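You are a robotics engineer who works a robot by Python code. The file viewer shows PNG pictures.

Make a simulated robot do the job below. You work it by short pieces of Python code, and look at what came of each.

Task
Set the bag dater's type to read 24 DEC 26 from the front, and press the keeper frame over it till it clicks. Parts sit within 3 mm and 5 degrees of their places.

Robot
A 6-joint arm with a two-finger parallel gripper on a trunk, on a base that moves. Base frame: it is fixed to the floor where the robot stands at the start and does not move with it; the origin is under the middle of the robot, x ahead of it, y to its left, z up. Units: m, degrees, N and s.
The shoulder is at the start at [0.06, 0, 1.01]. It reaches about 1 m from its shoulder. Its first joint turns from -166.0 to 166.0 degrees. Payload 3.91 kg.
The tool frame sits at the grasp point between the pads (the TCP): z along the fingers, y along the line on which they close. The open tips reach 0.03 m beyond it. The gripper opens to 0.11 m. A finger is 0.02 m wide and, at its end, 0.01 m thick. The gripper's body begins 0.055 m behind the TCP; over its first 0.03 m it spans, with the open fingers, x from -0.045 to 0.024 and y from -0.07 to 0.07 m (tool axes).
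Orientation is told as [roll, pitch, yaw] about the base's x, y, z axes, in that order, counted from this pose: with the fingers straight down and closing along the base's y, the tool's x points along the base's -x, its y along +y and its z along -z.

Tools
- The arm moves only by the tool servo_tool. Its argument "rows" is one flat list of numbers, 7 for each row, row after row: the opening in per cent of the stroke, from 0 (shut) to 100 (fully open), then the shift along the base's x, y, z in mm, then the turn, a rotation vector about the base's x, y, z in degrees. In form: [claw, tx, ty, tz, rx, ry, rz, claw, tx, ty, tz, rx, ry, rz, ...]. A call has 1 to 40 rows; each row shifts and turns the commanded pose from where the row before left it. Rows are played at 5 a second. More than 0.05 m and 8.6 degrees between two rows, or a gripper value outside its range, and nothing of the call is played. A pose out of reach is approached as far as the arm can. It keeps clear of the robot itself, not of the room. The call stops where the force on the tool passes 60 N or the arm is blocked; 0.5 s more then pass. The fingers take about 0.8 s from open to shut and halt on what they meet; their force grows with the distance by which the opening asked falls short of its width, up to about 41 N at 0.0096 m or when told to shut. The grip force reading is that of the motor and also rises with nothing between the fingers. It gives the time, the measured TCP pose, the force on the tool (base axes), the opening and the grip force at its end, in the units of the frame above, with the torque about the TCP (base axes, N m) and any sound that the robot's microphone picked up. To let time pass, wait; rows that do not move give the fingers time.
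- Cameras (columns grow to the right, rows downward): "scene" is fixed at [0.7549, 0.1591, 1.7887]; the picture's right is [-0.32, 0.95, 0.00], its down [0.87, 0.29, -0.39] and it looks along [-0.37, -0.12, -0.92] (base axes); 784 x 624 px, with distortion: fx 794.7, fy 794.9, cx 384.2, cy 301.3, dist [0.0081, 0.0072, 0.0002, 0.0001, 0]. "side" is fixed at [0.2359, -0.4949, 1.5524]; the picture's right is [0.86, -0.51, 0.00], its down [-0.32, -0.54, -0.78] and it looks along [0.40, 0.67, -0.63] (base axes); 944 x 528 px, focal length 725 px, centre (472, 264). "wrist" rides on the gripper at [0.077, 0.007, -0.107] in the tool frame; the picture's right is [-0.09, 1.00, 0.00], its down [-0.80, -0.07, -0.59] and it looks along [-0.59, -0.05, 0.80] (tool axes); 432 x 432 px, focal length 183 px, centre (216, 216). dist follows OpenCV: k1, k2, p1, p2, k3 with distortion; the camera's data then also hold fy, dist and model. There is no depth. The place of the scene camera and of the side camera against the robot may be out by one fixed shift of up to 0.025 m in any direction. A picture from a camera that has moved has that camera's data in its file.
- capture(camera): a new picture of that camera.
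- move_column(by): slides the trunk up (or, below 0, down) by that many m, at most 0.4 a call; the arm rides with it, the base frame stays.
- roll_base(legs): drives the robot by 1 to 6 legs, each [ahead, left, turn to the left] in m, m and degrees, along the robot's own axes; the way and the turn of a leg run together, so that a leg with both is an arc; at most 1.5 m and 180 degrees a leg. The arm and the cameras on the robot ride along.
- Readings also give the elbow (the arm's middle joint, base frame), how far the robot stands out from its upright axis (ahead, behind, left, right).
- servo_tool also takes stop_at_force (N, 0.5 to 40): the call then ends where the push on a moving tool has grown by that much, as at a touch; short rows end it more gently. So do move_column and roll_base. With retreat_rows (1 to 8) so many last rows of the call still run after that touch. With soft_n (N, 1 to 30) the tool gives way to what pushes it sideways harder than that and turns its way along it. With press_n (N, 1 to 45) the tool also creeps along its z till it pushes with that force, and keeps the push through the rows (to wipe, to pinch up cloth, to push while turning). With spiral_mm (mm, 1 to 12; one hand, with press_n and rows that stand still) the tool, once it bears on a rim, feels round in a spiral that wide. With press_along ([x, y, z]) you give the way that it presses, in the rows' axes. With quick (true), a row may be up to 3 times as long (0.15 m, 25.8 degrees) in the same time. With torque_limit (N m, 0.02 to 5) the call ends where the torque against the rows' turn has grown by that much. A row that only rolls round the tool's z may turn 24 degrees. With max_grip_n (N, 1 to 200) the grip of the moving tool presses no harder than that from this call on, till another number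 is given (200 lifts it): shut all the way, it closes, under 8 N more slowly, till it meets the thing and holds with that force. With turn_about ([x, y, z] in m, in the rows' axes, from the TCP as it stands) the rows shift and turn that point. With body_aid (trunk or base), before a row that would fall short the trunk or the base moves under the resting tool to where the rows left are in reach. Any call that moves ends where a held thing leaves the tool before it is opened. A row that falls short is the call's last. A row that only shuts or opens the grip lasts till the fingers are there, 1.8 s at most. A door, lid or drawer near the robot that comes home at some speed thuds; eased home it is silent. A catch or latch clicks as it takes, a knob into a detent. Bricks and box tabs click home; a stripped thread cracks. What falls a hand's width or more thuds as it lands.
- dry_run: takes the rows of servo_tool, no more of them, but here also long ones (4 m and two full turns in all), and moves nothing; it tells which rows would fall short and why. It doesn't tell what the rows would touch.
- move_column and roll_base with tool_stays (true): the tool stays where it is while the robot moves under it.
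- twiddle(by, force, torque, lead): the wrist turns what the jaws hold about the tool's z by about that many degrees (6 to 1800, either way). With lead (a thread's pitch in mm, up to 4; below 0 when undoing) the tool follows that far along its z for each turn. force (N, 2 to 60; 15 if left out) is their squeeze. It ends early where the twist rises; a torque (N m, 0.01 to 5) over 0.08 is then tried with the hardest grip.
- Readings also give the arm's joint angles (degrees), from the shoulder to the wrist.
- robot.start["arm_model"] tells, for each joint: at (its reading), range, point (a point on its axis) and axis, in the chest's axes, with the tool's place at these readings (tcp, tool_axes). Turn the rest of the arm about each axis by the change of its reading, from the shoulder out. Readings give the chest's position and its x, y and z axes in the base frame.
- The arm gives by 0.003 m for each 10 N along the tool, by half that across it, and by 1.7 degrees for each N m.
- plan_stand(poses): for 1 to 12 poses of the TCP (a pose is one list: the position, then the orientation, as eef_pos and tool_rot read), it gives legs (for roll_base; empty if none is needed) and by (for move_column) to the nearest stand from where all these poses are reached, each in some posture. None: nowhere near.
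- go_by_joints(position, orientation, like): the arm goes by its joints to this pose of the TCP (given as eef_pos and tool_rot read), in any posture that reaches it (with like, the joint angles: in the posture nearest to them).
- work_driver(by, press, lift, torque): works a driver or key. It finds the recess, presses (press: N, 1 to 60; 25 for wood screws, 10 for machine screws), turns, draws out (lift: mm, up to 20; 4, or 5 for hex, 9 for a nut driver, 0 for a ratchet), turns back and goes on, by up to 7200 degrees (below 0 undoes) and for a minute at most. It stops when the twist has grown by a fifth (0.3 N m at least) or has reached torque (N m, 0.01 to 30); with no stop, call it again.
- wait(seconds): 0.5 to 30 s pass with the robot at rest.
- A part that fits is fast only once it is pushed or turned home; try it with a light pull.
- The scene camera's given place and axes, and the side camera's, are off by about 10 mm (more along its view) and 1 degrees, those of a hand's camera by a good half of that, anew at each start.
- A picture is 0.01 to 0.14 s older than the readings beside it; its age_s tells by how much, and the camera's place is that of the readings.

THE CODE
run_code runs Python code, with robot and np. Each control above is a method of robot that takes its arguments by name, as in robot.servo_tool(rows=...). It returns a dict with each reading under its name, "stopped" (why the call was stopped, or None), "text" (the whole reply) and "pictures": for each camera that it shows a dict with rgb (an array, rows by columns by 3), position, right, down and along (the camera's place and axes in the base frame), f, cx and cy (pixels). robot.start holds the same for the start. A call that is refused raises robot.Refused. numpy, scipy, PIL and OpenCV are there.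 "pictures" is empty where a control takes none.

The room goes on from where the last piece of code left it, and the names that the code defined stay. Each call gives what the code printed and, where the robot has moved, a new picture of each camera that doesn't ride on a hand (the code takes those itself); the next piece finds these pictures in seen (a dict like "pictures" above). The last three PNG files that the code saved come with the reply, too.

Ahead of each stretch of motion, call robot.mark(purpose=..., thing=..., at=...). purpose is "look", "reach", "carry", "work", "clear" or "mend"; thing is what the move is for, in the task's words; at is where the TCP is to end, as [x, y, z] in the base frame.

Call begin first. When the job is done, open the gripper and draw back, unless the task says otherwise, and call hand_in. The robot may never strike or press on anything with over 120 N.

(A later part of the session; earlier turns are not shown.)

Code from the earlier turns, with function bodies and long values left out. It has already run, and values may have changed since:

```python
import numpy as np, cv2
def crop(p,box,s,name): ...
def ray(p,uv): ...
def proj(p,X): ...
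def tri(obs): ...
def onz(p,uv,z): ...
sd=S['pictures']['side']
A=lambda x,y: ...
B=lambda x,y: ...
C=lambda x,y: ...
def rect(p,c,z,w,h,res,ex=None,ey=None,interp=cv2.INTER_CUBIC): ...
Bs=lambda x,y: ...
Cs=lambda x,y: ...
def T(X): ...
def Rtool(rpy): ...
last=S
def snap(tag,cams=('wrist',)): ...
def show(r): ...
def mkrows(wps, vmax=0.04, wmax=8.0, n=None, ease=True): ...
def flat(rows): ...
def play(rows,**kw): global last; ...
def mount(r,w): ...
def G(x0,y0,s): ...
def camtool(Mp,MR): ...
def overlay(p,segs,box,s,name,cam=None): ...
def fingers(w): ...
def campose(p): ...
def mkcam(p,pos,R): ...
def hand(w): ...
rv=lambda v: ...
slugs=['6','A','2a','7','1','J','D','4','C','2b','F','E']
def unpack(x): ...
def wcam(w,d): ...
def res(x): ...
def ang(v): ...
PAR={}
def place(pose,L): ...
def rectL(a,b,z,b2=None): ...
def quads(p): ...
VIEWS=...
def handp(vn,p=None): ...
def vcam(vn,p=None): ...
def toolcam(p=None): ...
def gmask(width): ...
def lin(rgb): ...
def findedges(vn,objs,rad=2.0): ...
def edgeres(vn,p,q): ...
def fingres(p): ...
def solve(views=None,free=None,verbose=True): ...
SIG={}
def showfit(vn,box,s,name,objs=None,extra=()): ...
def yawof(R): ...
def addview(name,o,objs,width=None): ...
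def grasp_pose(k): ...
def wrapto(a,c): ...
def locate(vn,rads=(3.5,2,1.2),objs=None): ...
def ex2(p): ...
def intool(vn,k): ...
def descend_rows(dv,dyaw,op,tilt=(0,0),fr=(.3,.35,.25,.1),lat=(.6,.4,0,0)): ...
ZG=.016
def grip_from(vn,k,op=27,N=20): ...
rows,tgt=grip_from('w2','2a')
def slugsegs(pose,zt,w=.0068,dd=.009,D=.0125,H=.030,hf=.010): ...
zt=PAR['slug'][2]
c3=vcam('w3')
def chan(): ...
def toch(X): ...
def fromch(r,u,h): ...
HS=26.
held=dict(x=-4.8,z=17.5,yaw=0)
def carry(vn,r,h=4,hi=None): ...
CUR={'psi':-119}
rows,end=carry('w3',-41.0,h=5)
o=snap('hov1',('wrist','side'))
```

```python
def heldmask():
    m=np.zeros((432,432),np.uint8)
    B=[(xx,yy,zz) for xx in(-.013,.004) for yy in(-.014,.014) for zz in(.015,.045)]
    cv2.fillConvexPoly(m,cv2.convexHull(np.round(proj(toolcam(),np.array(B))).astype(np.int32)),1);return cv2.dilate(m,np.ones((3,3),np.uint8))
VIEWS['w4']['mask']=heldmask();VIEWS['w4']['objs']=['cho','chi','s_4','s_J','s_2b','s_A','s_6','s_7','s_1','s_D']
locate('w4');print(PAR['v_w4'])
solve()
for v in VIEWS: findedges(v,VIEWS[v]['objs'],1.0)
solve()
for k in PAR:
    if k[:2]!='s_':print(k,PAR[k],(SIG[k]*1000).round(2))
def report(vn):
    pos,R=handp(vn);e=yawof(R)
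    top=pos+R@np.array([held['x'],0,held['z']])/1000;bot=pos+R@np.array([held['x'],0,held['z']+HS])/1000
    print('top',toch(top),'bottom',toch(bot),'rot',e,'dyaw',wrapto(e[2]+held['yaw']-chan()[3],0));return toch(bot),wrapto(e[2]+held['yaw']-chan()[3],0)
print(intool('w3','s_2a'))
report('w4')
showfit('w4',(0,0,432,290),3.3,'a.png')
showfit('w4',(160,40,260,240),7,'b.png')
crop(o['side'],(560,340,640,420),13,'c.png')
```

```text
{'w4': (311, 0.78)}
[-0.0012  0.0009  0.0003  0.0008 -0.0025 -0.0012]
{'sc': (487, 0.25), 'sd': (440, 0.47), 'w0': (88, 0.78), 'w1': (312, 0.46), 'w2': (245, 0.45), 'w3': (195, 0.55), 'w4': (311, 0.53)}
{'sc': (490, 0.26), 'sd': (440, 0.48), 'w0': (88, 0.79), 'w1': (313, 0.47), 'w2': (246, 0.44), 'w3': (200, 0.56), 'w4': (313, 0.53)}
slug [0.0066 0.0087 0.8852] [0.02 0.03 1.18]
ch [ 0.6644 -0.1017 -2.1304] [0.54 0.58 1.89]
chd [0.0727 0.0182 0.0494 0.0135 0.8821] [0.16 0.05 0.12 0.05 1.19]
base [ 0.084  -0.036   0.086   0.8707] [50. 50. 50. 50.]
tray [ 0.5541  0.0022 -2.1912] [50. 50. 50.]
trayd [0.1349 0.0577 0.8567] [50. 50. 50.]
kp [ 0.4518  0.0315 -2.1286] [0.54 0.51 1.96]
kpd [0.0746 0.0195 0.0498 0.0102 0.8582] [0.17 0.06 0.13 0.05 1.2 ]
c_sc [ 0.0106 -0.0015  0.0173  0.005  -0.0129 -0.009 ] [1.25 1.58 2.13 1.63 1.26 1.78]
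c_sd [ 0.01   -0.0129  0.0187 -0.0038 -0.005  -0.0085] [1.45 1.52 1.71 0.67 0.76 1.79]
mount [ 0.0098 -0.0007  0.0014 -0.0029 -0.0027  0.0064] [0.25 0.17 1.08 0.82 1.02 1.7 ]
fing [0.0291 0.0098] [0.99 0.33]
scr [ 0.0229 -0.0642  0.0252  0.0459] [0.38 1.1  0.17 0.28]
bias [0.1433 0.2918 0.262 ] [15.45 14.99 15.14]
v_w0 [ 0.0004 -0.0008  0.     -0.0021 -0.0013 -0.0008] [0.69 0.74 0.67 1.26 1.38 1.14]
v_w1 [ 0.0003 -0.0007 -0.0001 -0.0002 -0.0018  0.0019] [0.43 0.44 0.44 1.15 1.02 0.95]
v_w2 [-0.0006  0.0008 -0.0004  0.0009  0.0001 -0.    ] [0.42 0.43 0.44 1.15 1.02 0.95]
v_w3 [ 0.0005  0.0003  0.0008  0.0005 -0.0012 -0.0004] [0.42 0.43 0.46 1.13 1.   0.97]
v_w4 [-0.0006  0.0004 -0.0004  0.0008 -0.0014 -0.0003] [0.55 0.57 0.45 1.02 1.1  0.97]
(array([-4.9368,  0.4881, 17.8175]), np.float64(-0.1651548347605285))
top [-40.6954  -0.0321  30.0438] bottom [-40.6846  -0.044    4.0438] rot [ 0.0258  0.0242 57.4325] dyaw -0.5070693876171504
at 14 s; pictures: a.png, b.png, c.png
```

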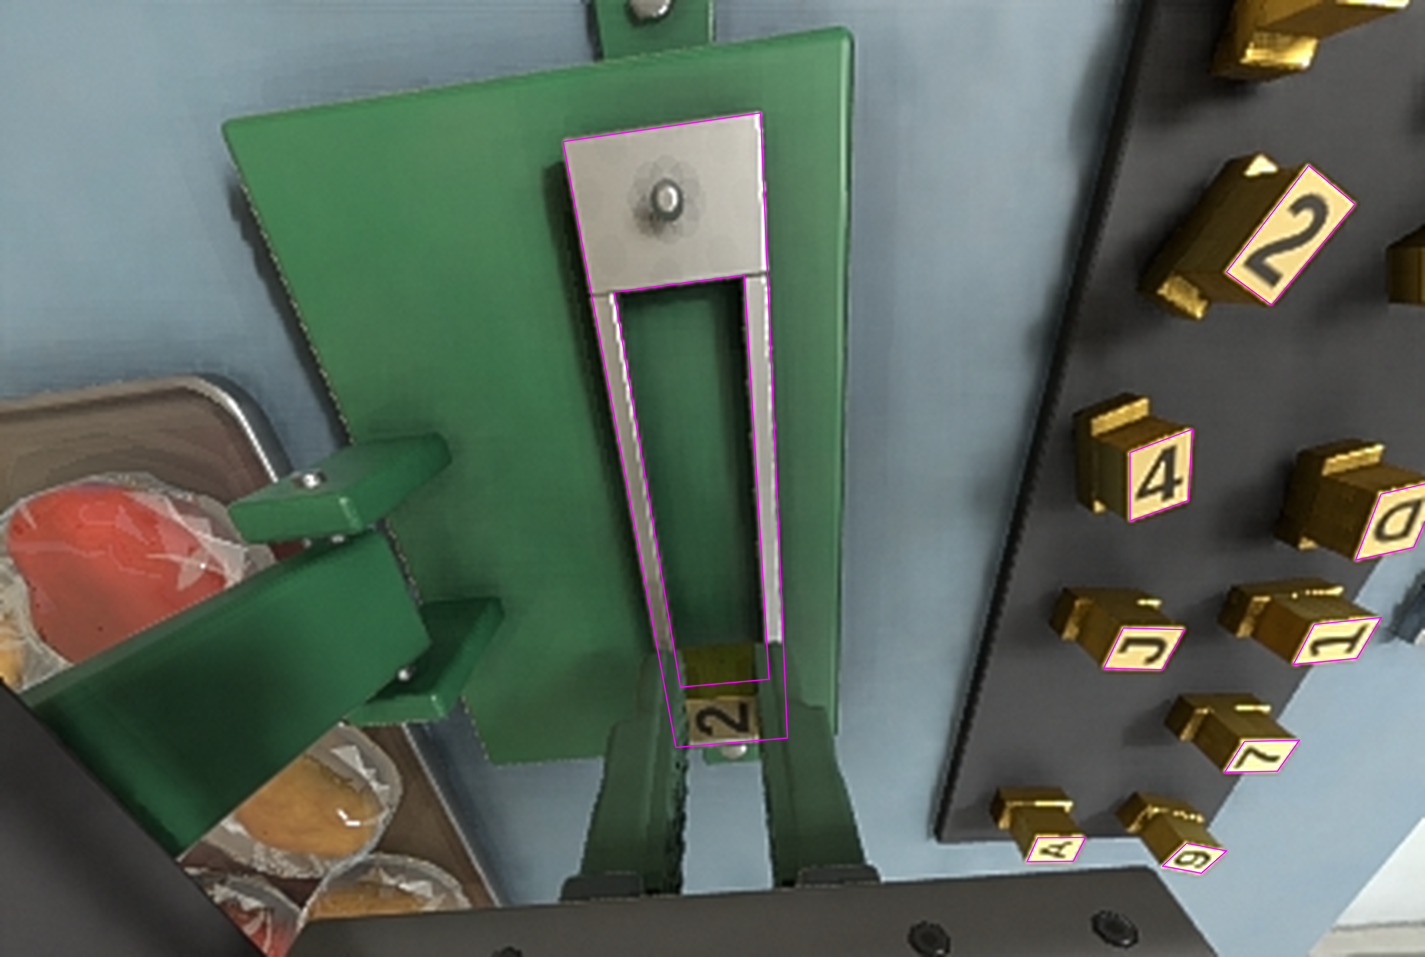

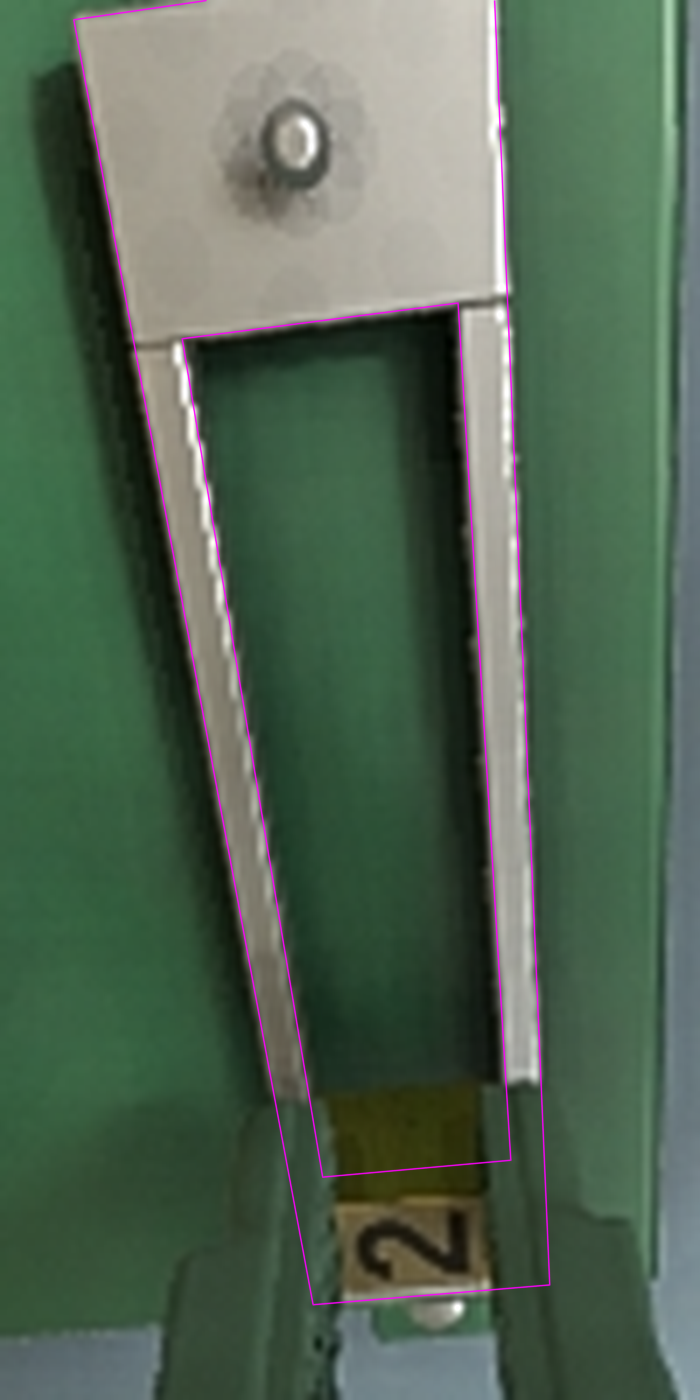

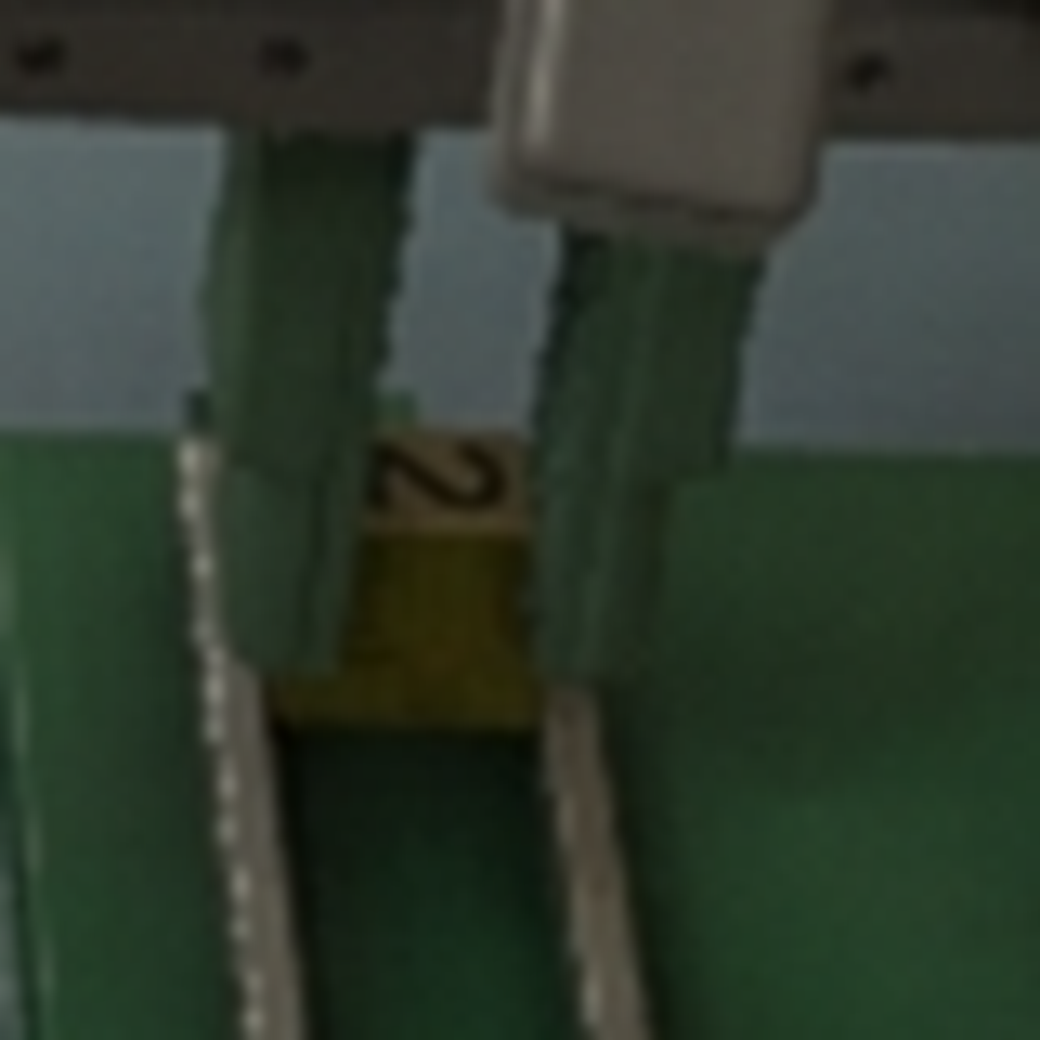

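```python
def chrow(op,dr,du,dz,dyaw=0):
    o_,a,b,_=chan();v=a*dr+b*du;return [op,v[0],v[1],dz,0,0,dyaw]
def fch(r):
    o_,a,b,_=chan();f=np.array(r['contact_force']);return np.array([f@a,f@b,f[2]]).round(1)
NV=[5]
def look(tag,objs,hold=True,cams=('wrist','side')):
    o=snap(tag,cams);vn='w%d'%NV[0];NV[0]+=1;addview(vn,o,objs)
    if hold: VIEWS[vn]['mask']=heldmask()
    locate(vn);print(vn,'corr',PAR['v_'+vn]*1000);return vn,o
held.update(x=-4.9,z=17.8)
robot.mark(purpose='carry',thing='type 2',at=fromch(-42.5+4.9,0,35).tolist())
r=play([chrow(0,0,0,-2.5,.5),chrow(0,0,0,-2.5),chrow(0,0,0,-3),chrow(0,0,0,-3)],stop_at_force=4);print(fch(r))
vn,o=look('in1',VIEWS['w4']['objs']);report(vn)
showfit(vn,(160,100,270,240),8,'a.png')
crop(o['side'],(560,340,640,420),13,'c.png')
```

```text
{'time': 15.5, 'eef_pos': [0.6857, -0.072, 0.9189], 'tool_rot': [0.2, 0.2, 58.4], 'contact_force': [-0.5, 0.3, -1.4], 'wrist_torque': [-0.02, 0.01, -0.01], 'width': 0.0171, 'grasp_force': 19.2, 'stopped': None}
[ 0.  -0.6 -1.4]
{'w5': (299, 0.66)}
w5 corr [-1.5603  0.4192 -0.7061  1.7074 -1.0982 -1.9643]
top [-40.7272   0.6088  19.0682] bottom [-40.6892   0.5457  -6.9317] rot [ 0.1395  0.083  58.2711] dyaw 0.33152238313965654
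at 16 s; pictures: scene, side, a.png, c.png
```

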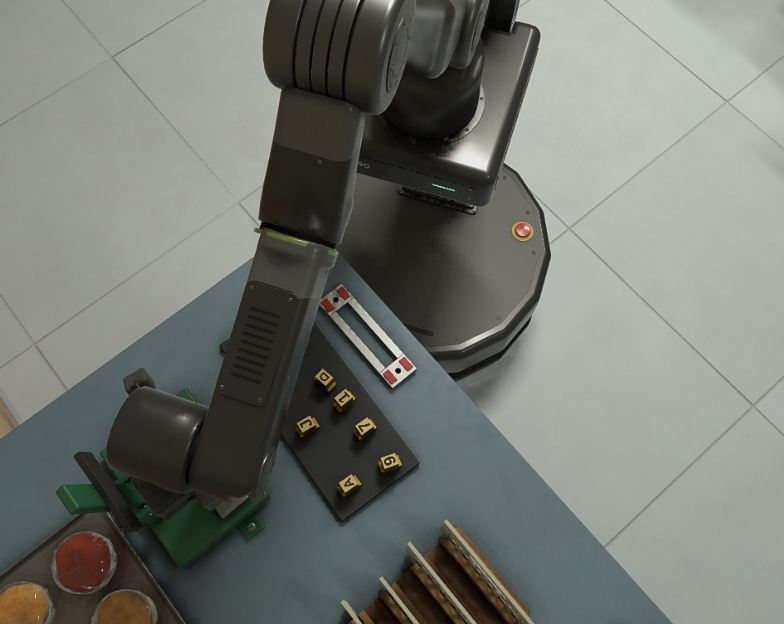

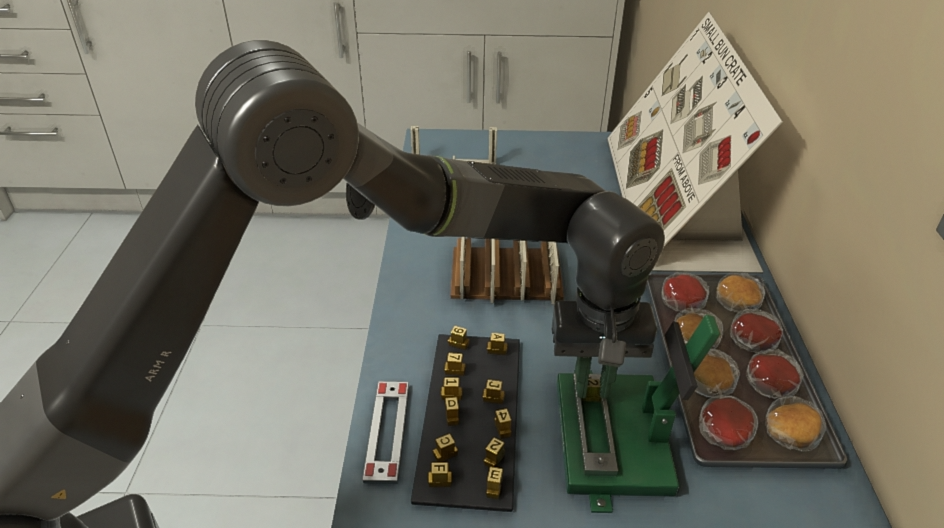

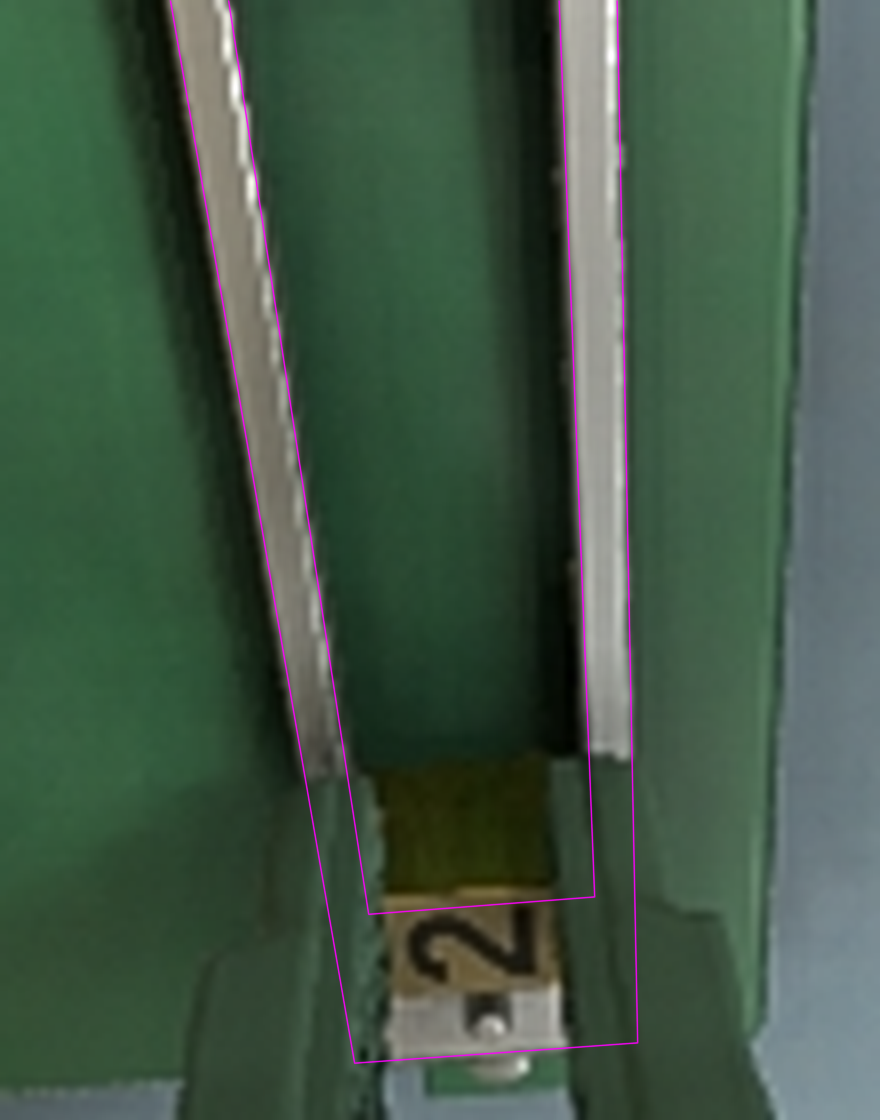

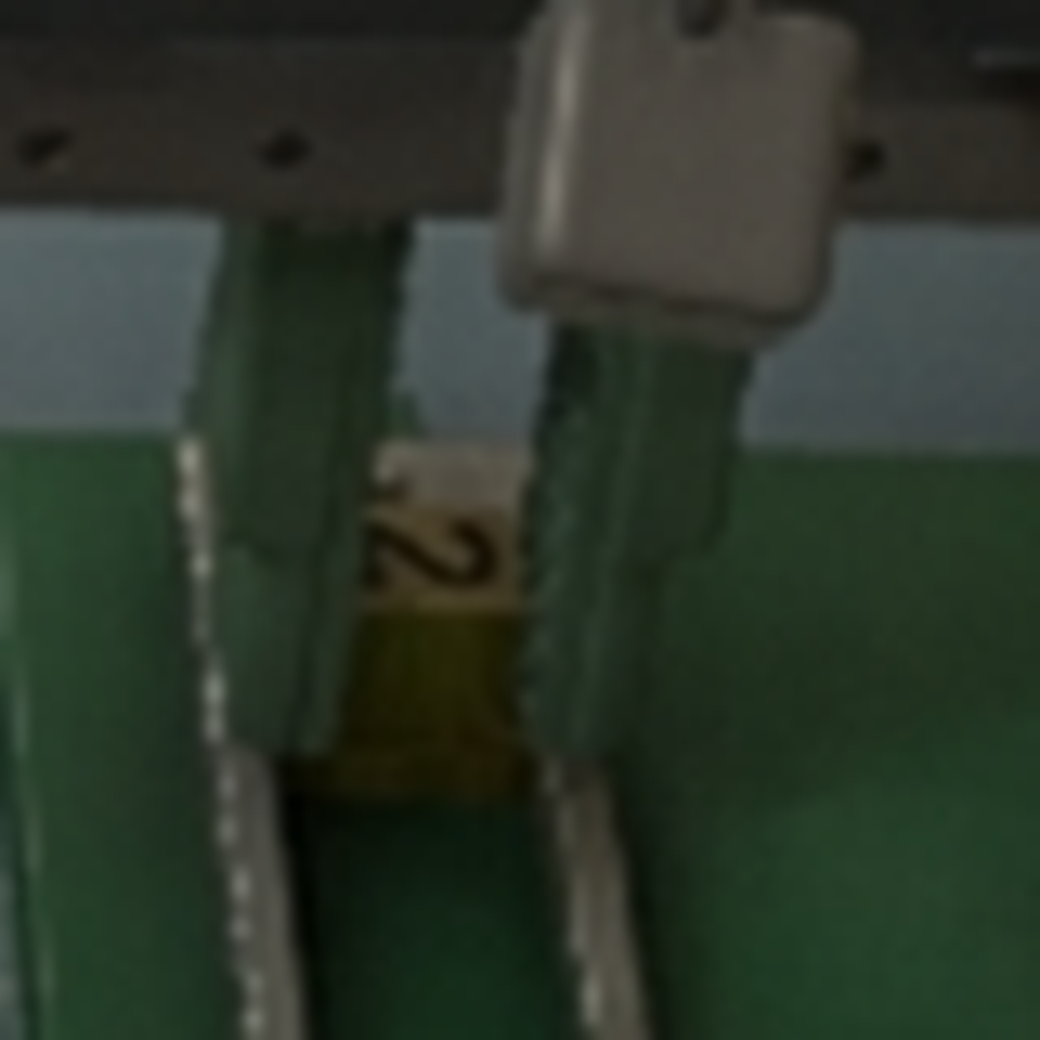

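```python
r=play([chrow(0,-1,-.3,0,-.2),chrow(0,-.6,0,0),chrow(0,-.5,0,0),chrow(0,-.4,0,0)],stop_at_force=2.5);print(fch(r))
vn,o=look('in1b',VIEWS['w4']['objs'],cams=('wrist',));report(vn)
r=play([chrow(0,0,0,-1),chrow(0,0,0,-1),chrow(0,0,0,-.7),chrow(0,0,0,-.7)],stop_at_force=2.5);print(fch(r))
vn,o=look('in1c',VIEWS['w4']['objs']);report(vn)
showfit(vn,(160,100,270,240),8,'a.png')
crop(o['side'],(560,340,640,420),13,'c.png')
```

```text
{'time': 16.5, 'eef_pos': [0.6848, -0.0708, 0.9196], 'tool_rot': [0.2, 0.2, 58.4], 'contact_force': [-1.6, -2.0, -0.5], 'wrist_torque': [-0.02, 0.04, -0.04], 'width': 0.0171, 'grasp_force': 19.2, 'stopped': None}
[ 2.5 -0.3 -0.5]
{'w6': (301, 0.68)}
w6 corr [ 0.0321  0.5241 -0.1068 -0.5544 -0.8155 -2.1398]
top [-42.1753   0.1382  19.0428] bottom [-42.1411   0.1138  -6.9572] rot [ 0.0541  0.0749 58.2778] dyaw 0.3382627735334438
{'time': 17.8, 'eef_pos': [0.6847, -0.0697, 0.9173], 'tool_rot': [0.1, 0.4, 58.2], 'contact_force': [-2.0, -2.5, -1.6], 'wrist_torque': [-0.1, 0.04, -0.04], 'width': 0.0171, 'grasp_force': 19.0, 'stopped': "stopped in row 4: the force on the tool changed by as much as was asked; the commanded pose now lies on the row's line, as far along as the tool got"}
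[ 3.2 -0.4 -1.6]
{'w7': (295, 0.57)}
w7 corr [-0.6964 -0.1057  0.2162  2.7255 -1.7445 -3.5054]
top [-42.295   -0.1177  17.54  ] bottom [-42.1742  -0.1683  -8.4596] rot [ 0.1127  0.2658 58.2058] dyaw 0.2662826301516361
at 18 s; pictures: scene, side, a.png, c.png
```

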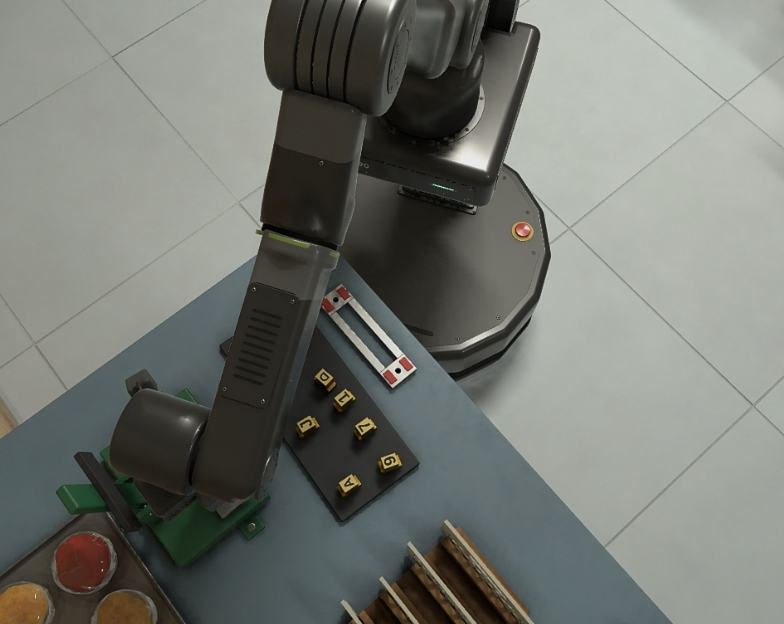

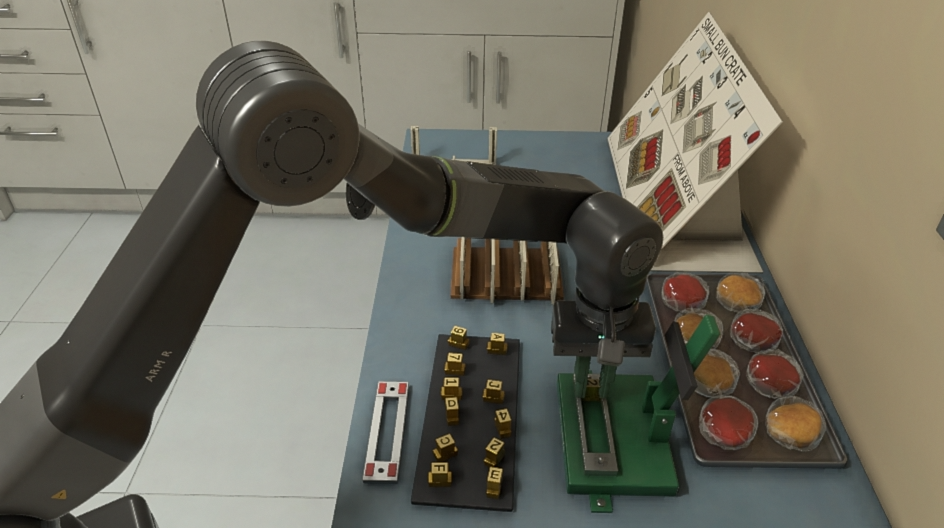

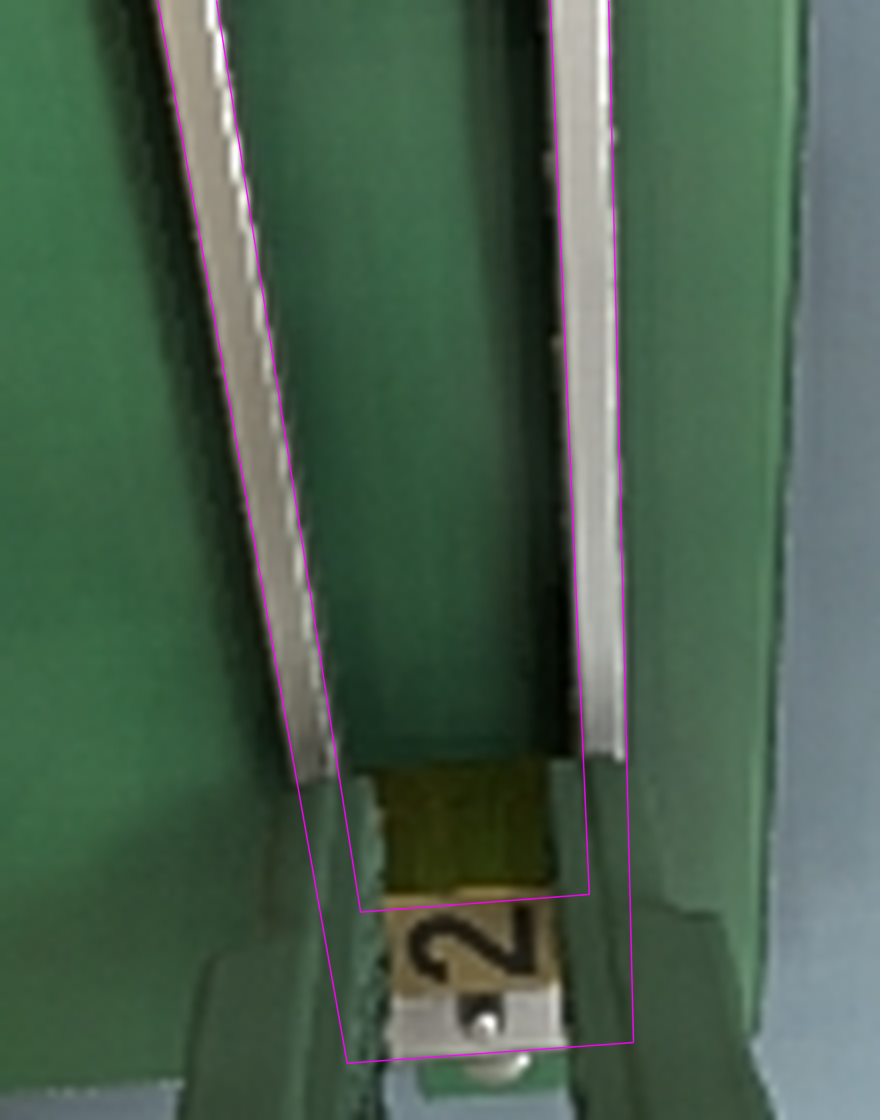

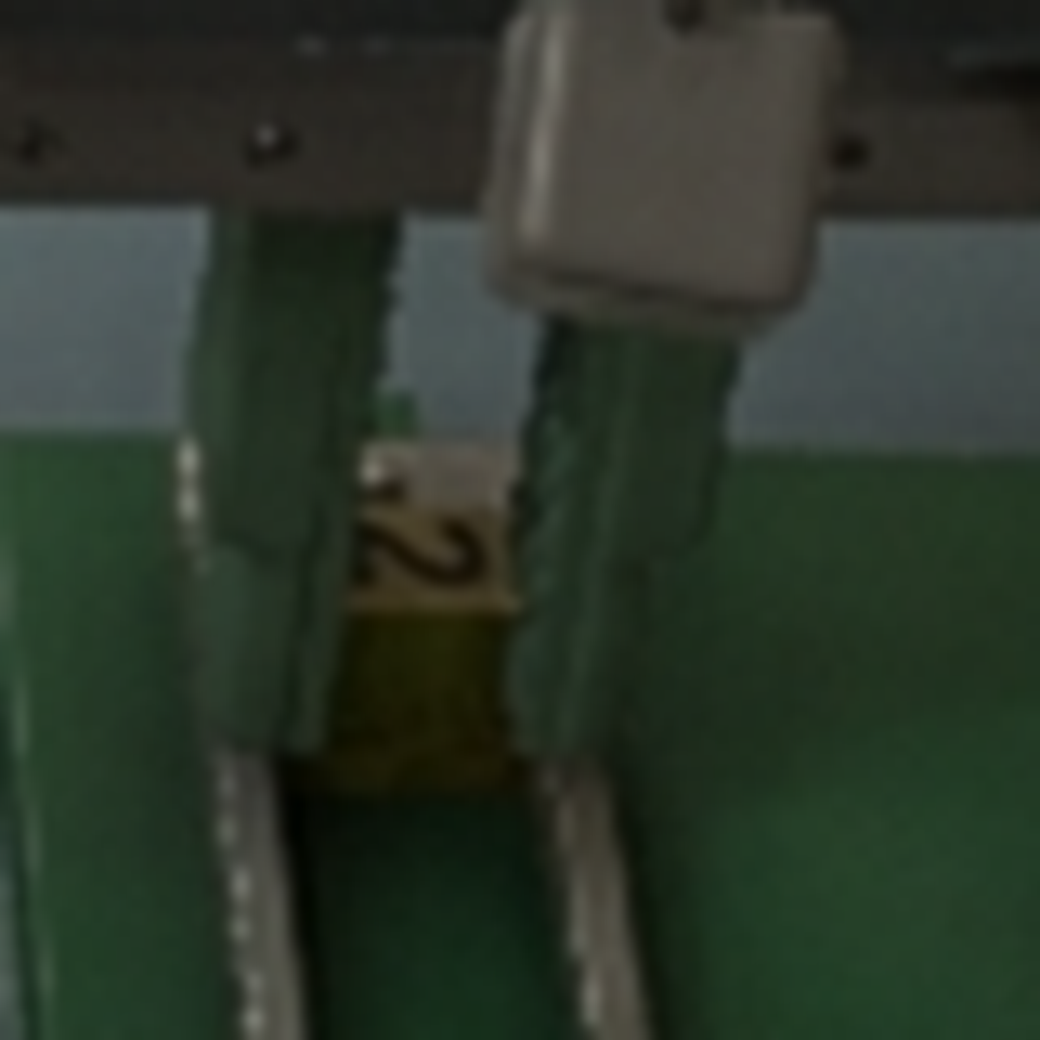

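```python
PAR['zset']=np.array([PAR['chd'][4]+.0174])
TRAY=set(slugs)-{'2a'};SET=[]
def setslug(k,r):
    p=fromch(r,0,0);PAR['t_'+k]=np.array([p[0],p[1],PAR['ch'][2]]);SET.append(k)
setslug('2a',-42.2)
def visible(vn,objs,maxd=.22):
    c=vcam(vn);q=quads(PAR);out=[]
    for k in objs:
        if k[:2] in('s_','t_'):
            X=q[k].mean(0);v=X-c['position'];uv=proj(c,X)[0]
            if v@c['along']<.03 or np.linalg.norm(v)>.30 or not(5<uv[0]<427 and 5<uv[1]<275) or -v[2]/np.linalg.norm(v)<.5: continue
        out.append(k)
    return out
def look(tag,hold=False,cams=('wrist',),extra=()):
    o=snap(tag,cams);vn='w%d'%NV[0];NV[0]+=1;addview(vn,o,[])
    objs=['s_'+k for k in sorted(TRAY)]+['cho']+list(extra)
    if len(SET)<2: objs.append('chi')
    if not KP['moved']: objs+=['kpo','kpi']
    c=vcam(vn);q=quads(PAR)
    objs=[k for k in visible(vn,objs) if ((q[k]-c['position'])@c['along']).min()>.02]
    VIEWS[vn]['objs']=objs
    if hold: VIEWS[vn]['mask']=heldmask()
    locate(vn);print(vn,'corr',(PAR['v_'+vn]*1000).round(1),'sig',(SIG['v_'+vn]*1000).round(2));return vn,o
KP={'moved':False}
def release_and_hover(vn,k,psi_c,op=27):
    pos,R=handp(vn);ps=wrapto(yawof(R)[2],CUR['psi']);g,psi=grasp_pose(k);psi=wrapto(psi,psi_c)
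    tgt=np.array([*g,PAR['slug'][2]+.029+.018])
    robot.mark(purpose='clear',thing='type '+SET[-1][0],at=(pos+[0,0,.02]).tolist())
    return pos,ps,tgt,psi
def goto_next(vn,k,psi_c,op=27):
    pos,R=handp(vn);ps=wrapto(yawof(R)[2],CUR['psi']);g,psi=grasp_pose(k);psi=wrapto(psi,psi_c)
    tgt=np.array([*g,PAR['slug'][2]+.029+.018])
    robot.mark(purpose='clear',thing='type '+SET[-1][0],at=pos.tolist())
    play([[24/1.1,0,0,0,0,0,0]])
    a=pos+[0,0,.021];m=(a+tgt)/2;m[2]=a[2]+.008
    rows=[[24/1.1,0,0,7,0,0,0],[24/1.1,0,0,14,0,0,0]]+mkrows([(*a,ps,24),(*m,ps+(psi-ps)*.45,op),(*tgt,psi,op)],vmax=.028,wmax=8.3)
    robot.mark(purpose='reach',thing='type '+k[0],at=[*map(float,g),float(PAR['slug'][2]+ZG)])
    CUR['psi']=psi
    play(rows);print(last['joint angles'])
    vn,o=look('hov'+k,cams=('wrist','side','scene'));print(intool(vn,'s_'+k),yawof(handp(vn)[1]));return vn,o
vn,o=goto_next(vn,'4',-16)
showfit(vn,(40,20,400,280),3.6,'a.png',objs=VIEWS[vn]['objs']+['t_2a'])
showfit('sd',(560,350,640,480),8,'b.png',objs=['t_2a']);overlay(o['side'],[np.r_[quads(PAR)['t_2a'],quads(PAR)['t_2a'][:1]]],(560,350,640,440),11,'b.png',vcam('sd'))
overlay(o['scene'],[np.r_[quads(PAR)['t_2a'],quads(PAR)['t_2a'][:1]]],(170,450,260,530),11,'c.png',vcam('sc'))
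```

```text
{'time': 18.6, 'eef_pos': [0.6866, -0.0687, 0.9164], 'tool_rot': [-0.2, 0.0, 58.3], 'contact_force': [0.0, 0.2, -0.2], 'wrist_torque': [0.03, -0.01, 0.01], 'width': 0.0242, 'grasp_force': 0.1, 'stopped': None}
  >> mean force: [-1.02, -1.54, -0.22]
{'time': 21.8, 'eef_pos': [0.5689, -0.0412, 0.9327], 'tool_rot': [-0.2, -0.1, -15.8], 'contact_force': [0.3, 0.3, 0.5], 'wrist_torque': [0.0, 0.01, 0.02], 'width': 0.0271, 'grasp_force': 0.0, 'stopped': None}
[-2.7, 38.8, 0.0, 84.4, -0.2, 56.8, 18.6]
{'w8': (481, 0.73)}
w8 corr [-0.4 -0.9 -0.2 -0.6  0.2 -1.4] sig [0.03 0.02 0.03 0.33 0.42 0.16]
(array([-3.5012, -0.6019, 46.7841]), np.float64(0.03356344373491993)) [ -0.1203  -0.0018 -15.7466]
at 22 s; pictures: scene, side, a.png, b.png, c.png
```

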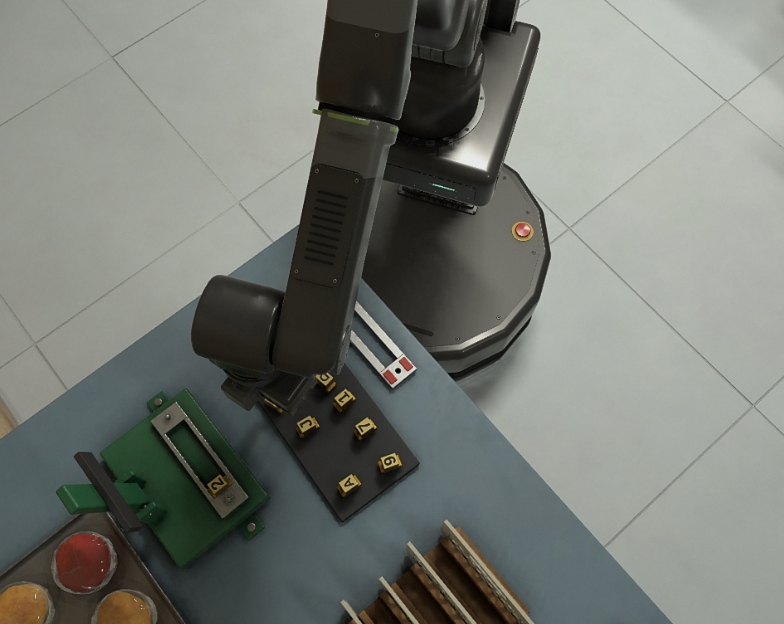

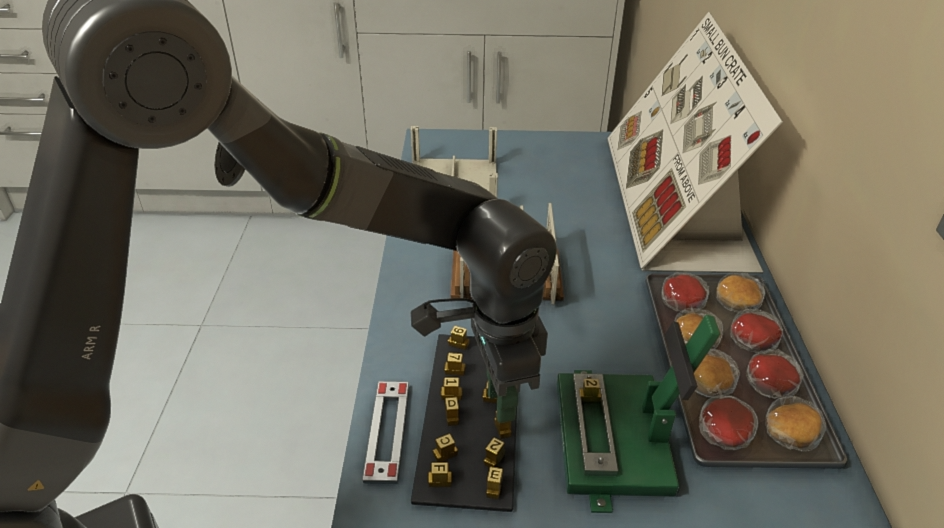

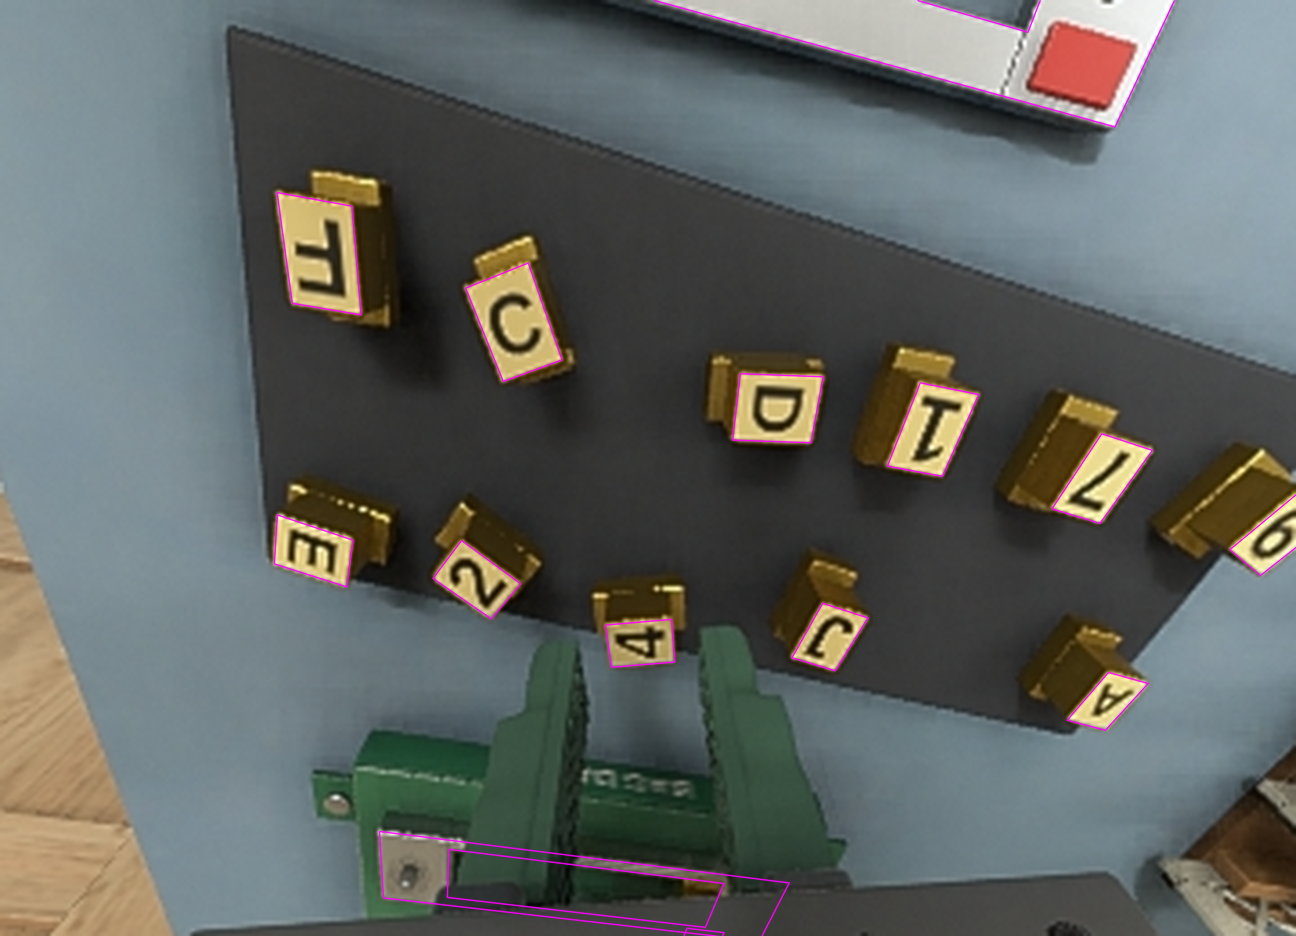

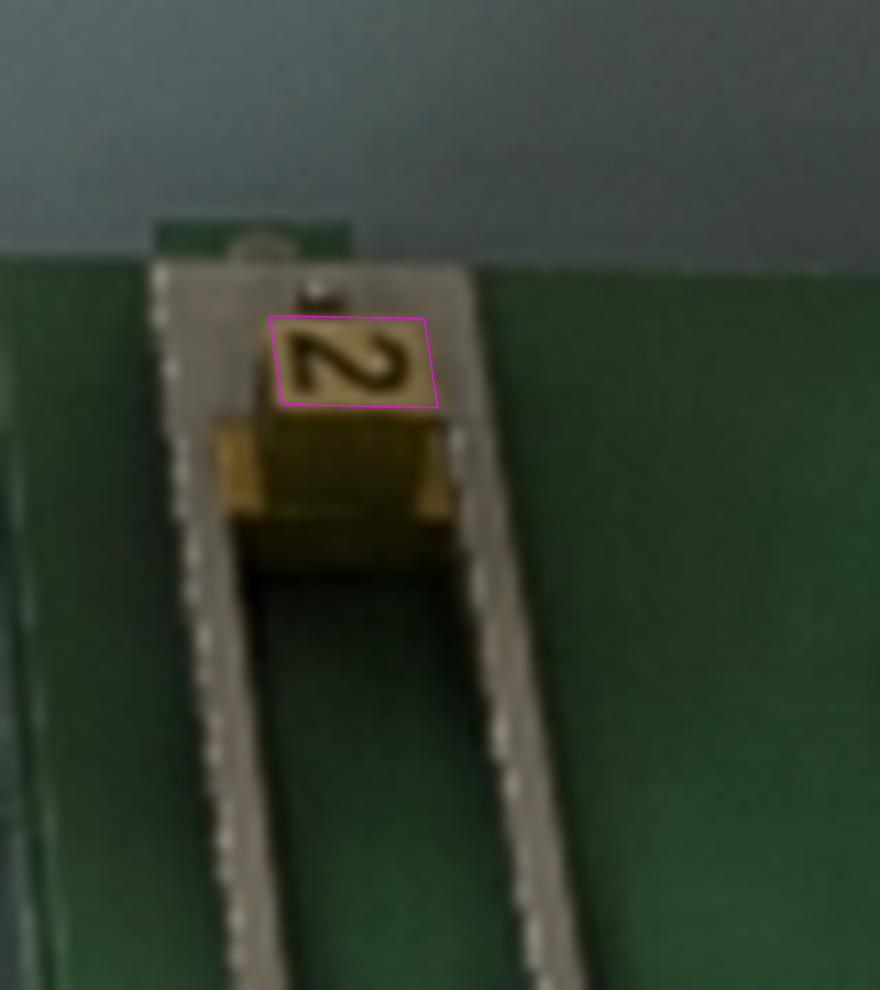

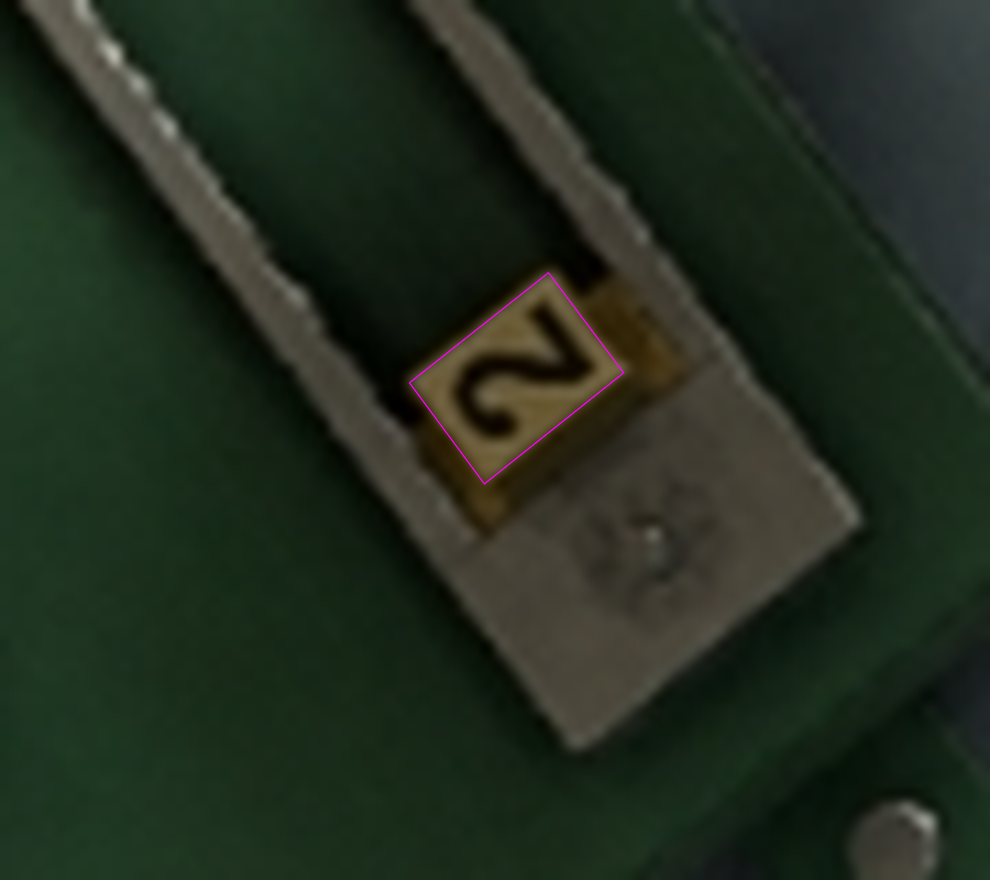

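```python
solve()
print(PAR['slug'],PAR['chd'],PAR['mount'],intool(vn,'s_4'))
ZG=.0165
def pick(vn,k,op=27):
    rows,tgt=grip_from(vn,k,op)
    robot.mark(purpose='reach',thing='type '+k[0],at=tgt.tolist())
    play(rows+[[0,0,0,0,0,0,0]],max_grip_n=20)
    TRAY.discard(k)
    v,o=look('grip'+k,hold=True)
    X,dy=intool(v,'s_'+k);print('in hand',X,dy,yawof(handp(v)[1]))
    assert .0165<last['width']<.018 and abs(X[0]+4.6)<1.3 and abs(X[1])<1.5,'odd grip'
    held.update(x=X[0],z=X[2],yaw=0,k=k);return v,o
def heldsegs():
    return [np.array([(held['x']+a,b,held['z']) for a,b in((-6.6,-8.7),(6.6,-8.7),(6.6,8.7),(-6.6,8.7),(-6.6,-8.7))])/1000]
def bring(v,k,r,h=5,hi=None):
    rows,end=carry(v,r,h,hi)
    robot.mark(purpose='carry',thing='type '+k[0],at=fromch(-42.2+14*len(SET)-held['x'],0,17.4+held['z']).tolist())
    play(rows);print(last['joint angles'])
    v,o=look('over'+k,hold=True,cams=('wrist','side'));report(v)
    pos,R=handp(v)
    showfit(v,(150,60,280,250),6,'a.png',objs=['cho','chi']+['t_'+s for s in SET],extra=[pos+s@R.T for s in heldsegs()])
    crop(o['side'],(555,350,645,480),8,'b.png')
    return v,o
v,o=pick(vn,'4')
vn,o=bring(v,'4',-42.2+14+3.5)
```

```text
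{'sc': (490, 0.29), 'sd': (440, 0.49), 'w0': (88, 0.76), 'w1': (313, 0.47), 'w2': (246, 0.47), 'w3': (200, 0.6), 'w4': (313, 0.49), 'w5': (299, 0.63), 'w6': (301, 0.57), 'w7': (295, 0.49), 'w8': (481, 0.62)}
[0.0066 0.0087 0.8853] [0.0728 0.0182 0.0494 0.0135 0.8822] [ 0.0099 -0.0006  0.0014 -0.0024 -0.0039  0.0065] (array([-3.4802, -0.578 , 46.7516]), np.float64(-0.05214862217337668))
delta [ -1.3015  -0.2837 -30.2551] -0.05214862217337668 [ -0.0626   0.0694 -15.6813]
{'time': 23.9, 'eef_pos': [0.5668, -0.0434, 0.9027], 'tool_rot': [-0.2, 0.1, -15.8], 'contact_force': [-0.6, -0.3, -0.5], 'wrist_torque': [-0.04, -0.01, 0.0], 'width': 0.0172, 'grasp_force': 19.3, 'stopped': None}
{'w9': (428, 0.7)}
w9 corr [ 1.   0.7 -0.3  1.5  1.6  2.2] sig [0.01 0.02 0.02 0.31 0.33 0.15]
in hand [-4.8335  0.2923 16.5635] -0.09797955634024902 [ -0.1591   0.3133 -15.6355]
{'time': 27.2, 'eef_pos': [0.6754, -0.0836, 0.9302], 'tool_rot': [-0.3, 0.3, 57.5], 'contact_force': [-0.2, 0.4, -0.5], 'wrist_torque': [-0.02, 0.05, 0.0], 'width': 0.0172, 'grasp_force': 17.9, 'stopped': None}
[1.6, 50.8, 0.0, 61.8, -0.5, 67.2, -58.8]
{'w10': (281, 0.56)}
w10 corr [-0.1 -0.6 -0.3  0.9 -0.6 -1.3] sig [0.05 0.04 0.1  0.36 0.69 0.24]
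top [-25.4425  -0.385   30.9984] bottom [-25.2809  -0.2612   4.9992] rot [-0.2754  0.3541 57.4894] dyaw -0.44273193612252726
at 27 s; pictures: scene, side, a.png, b.png
```

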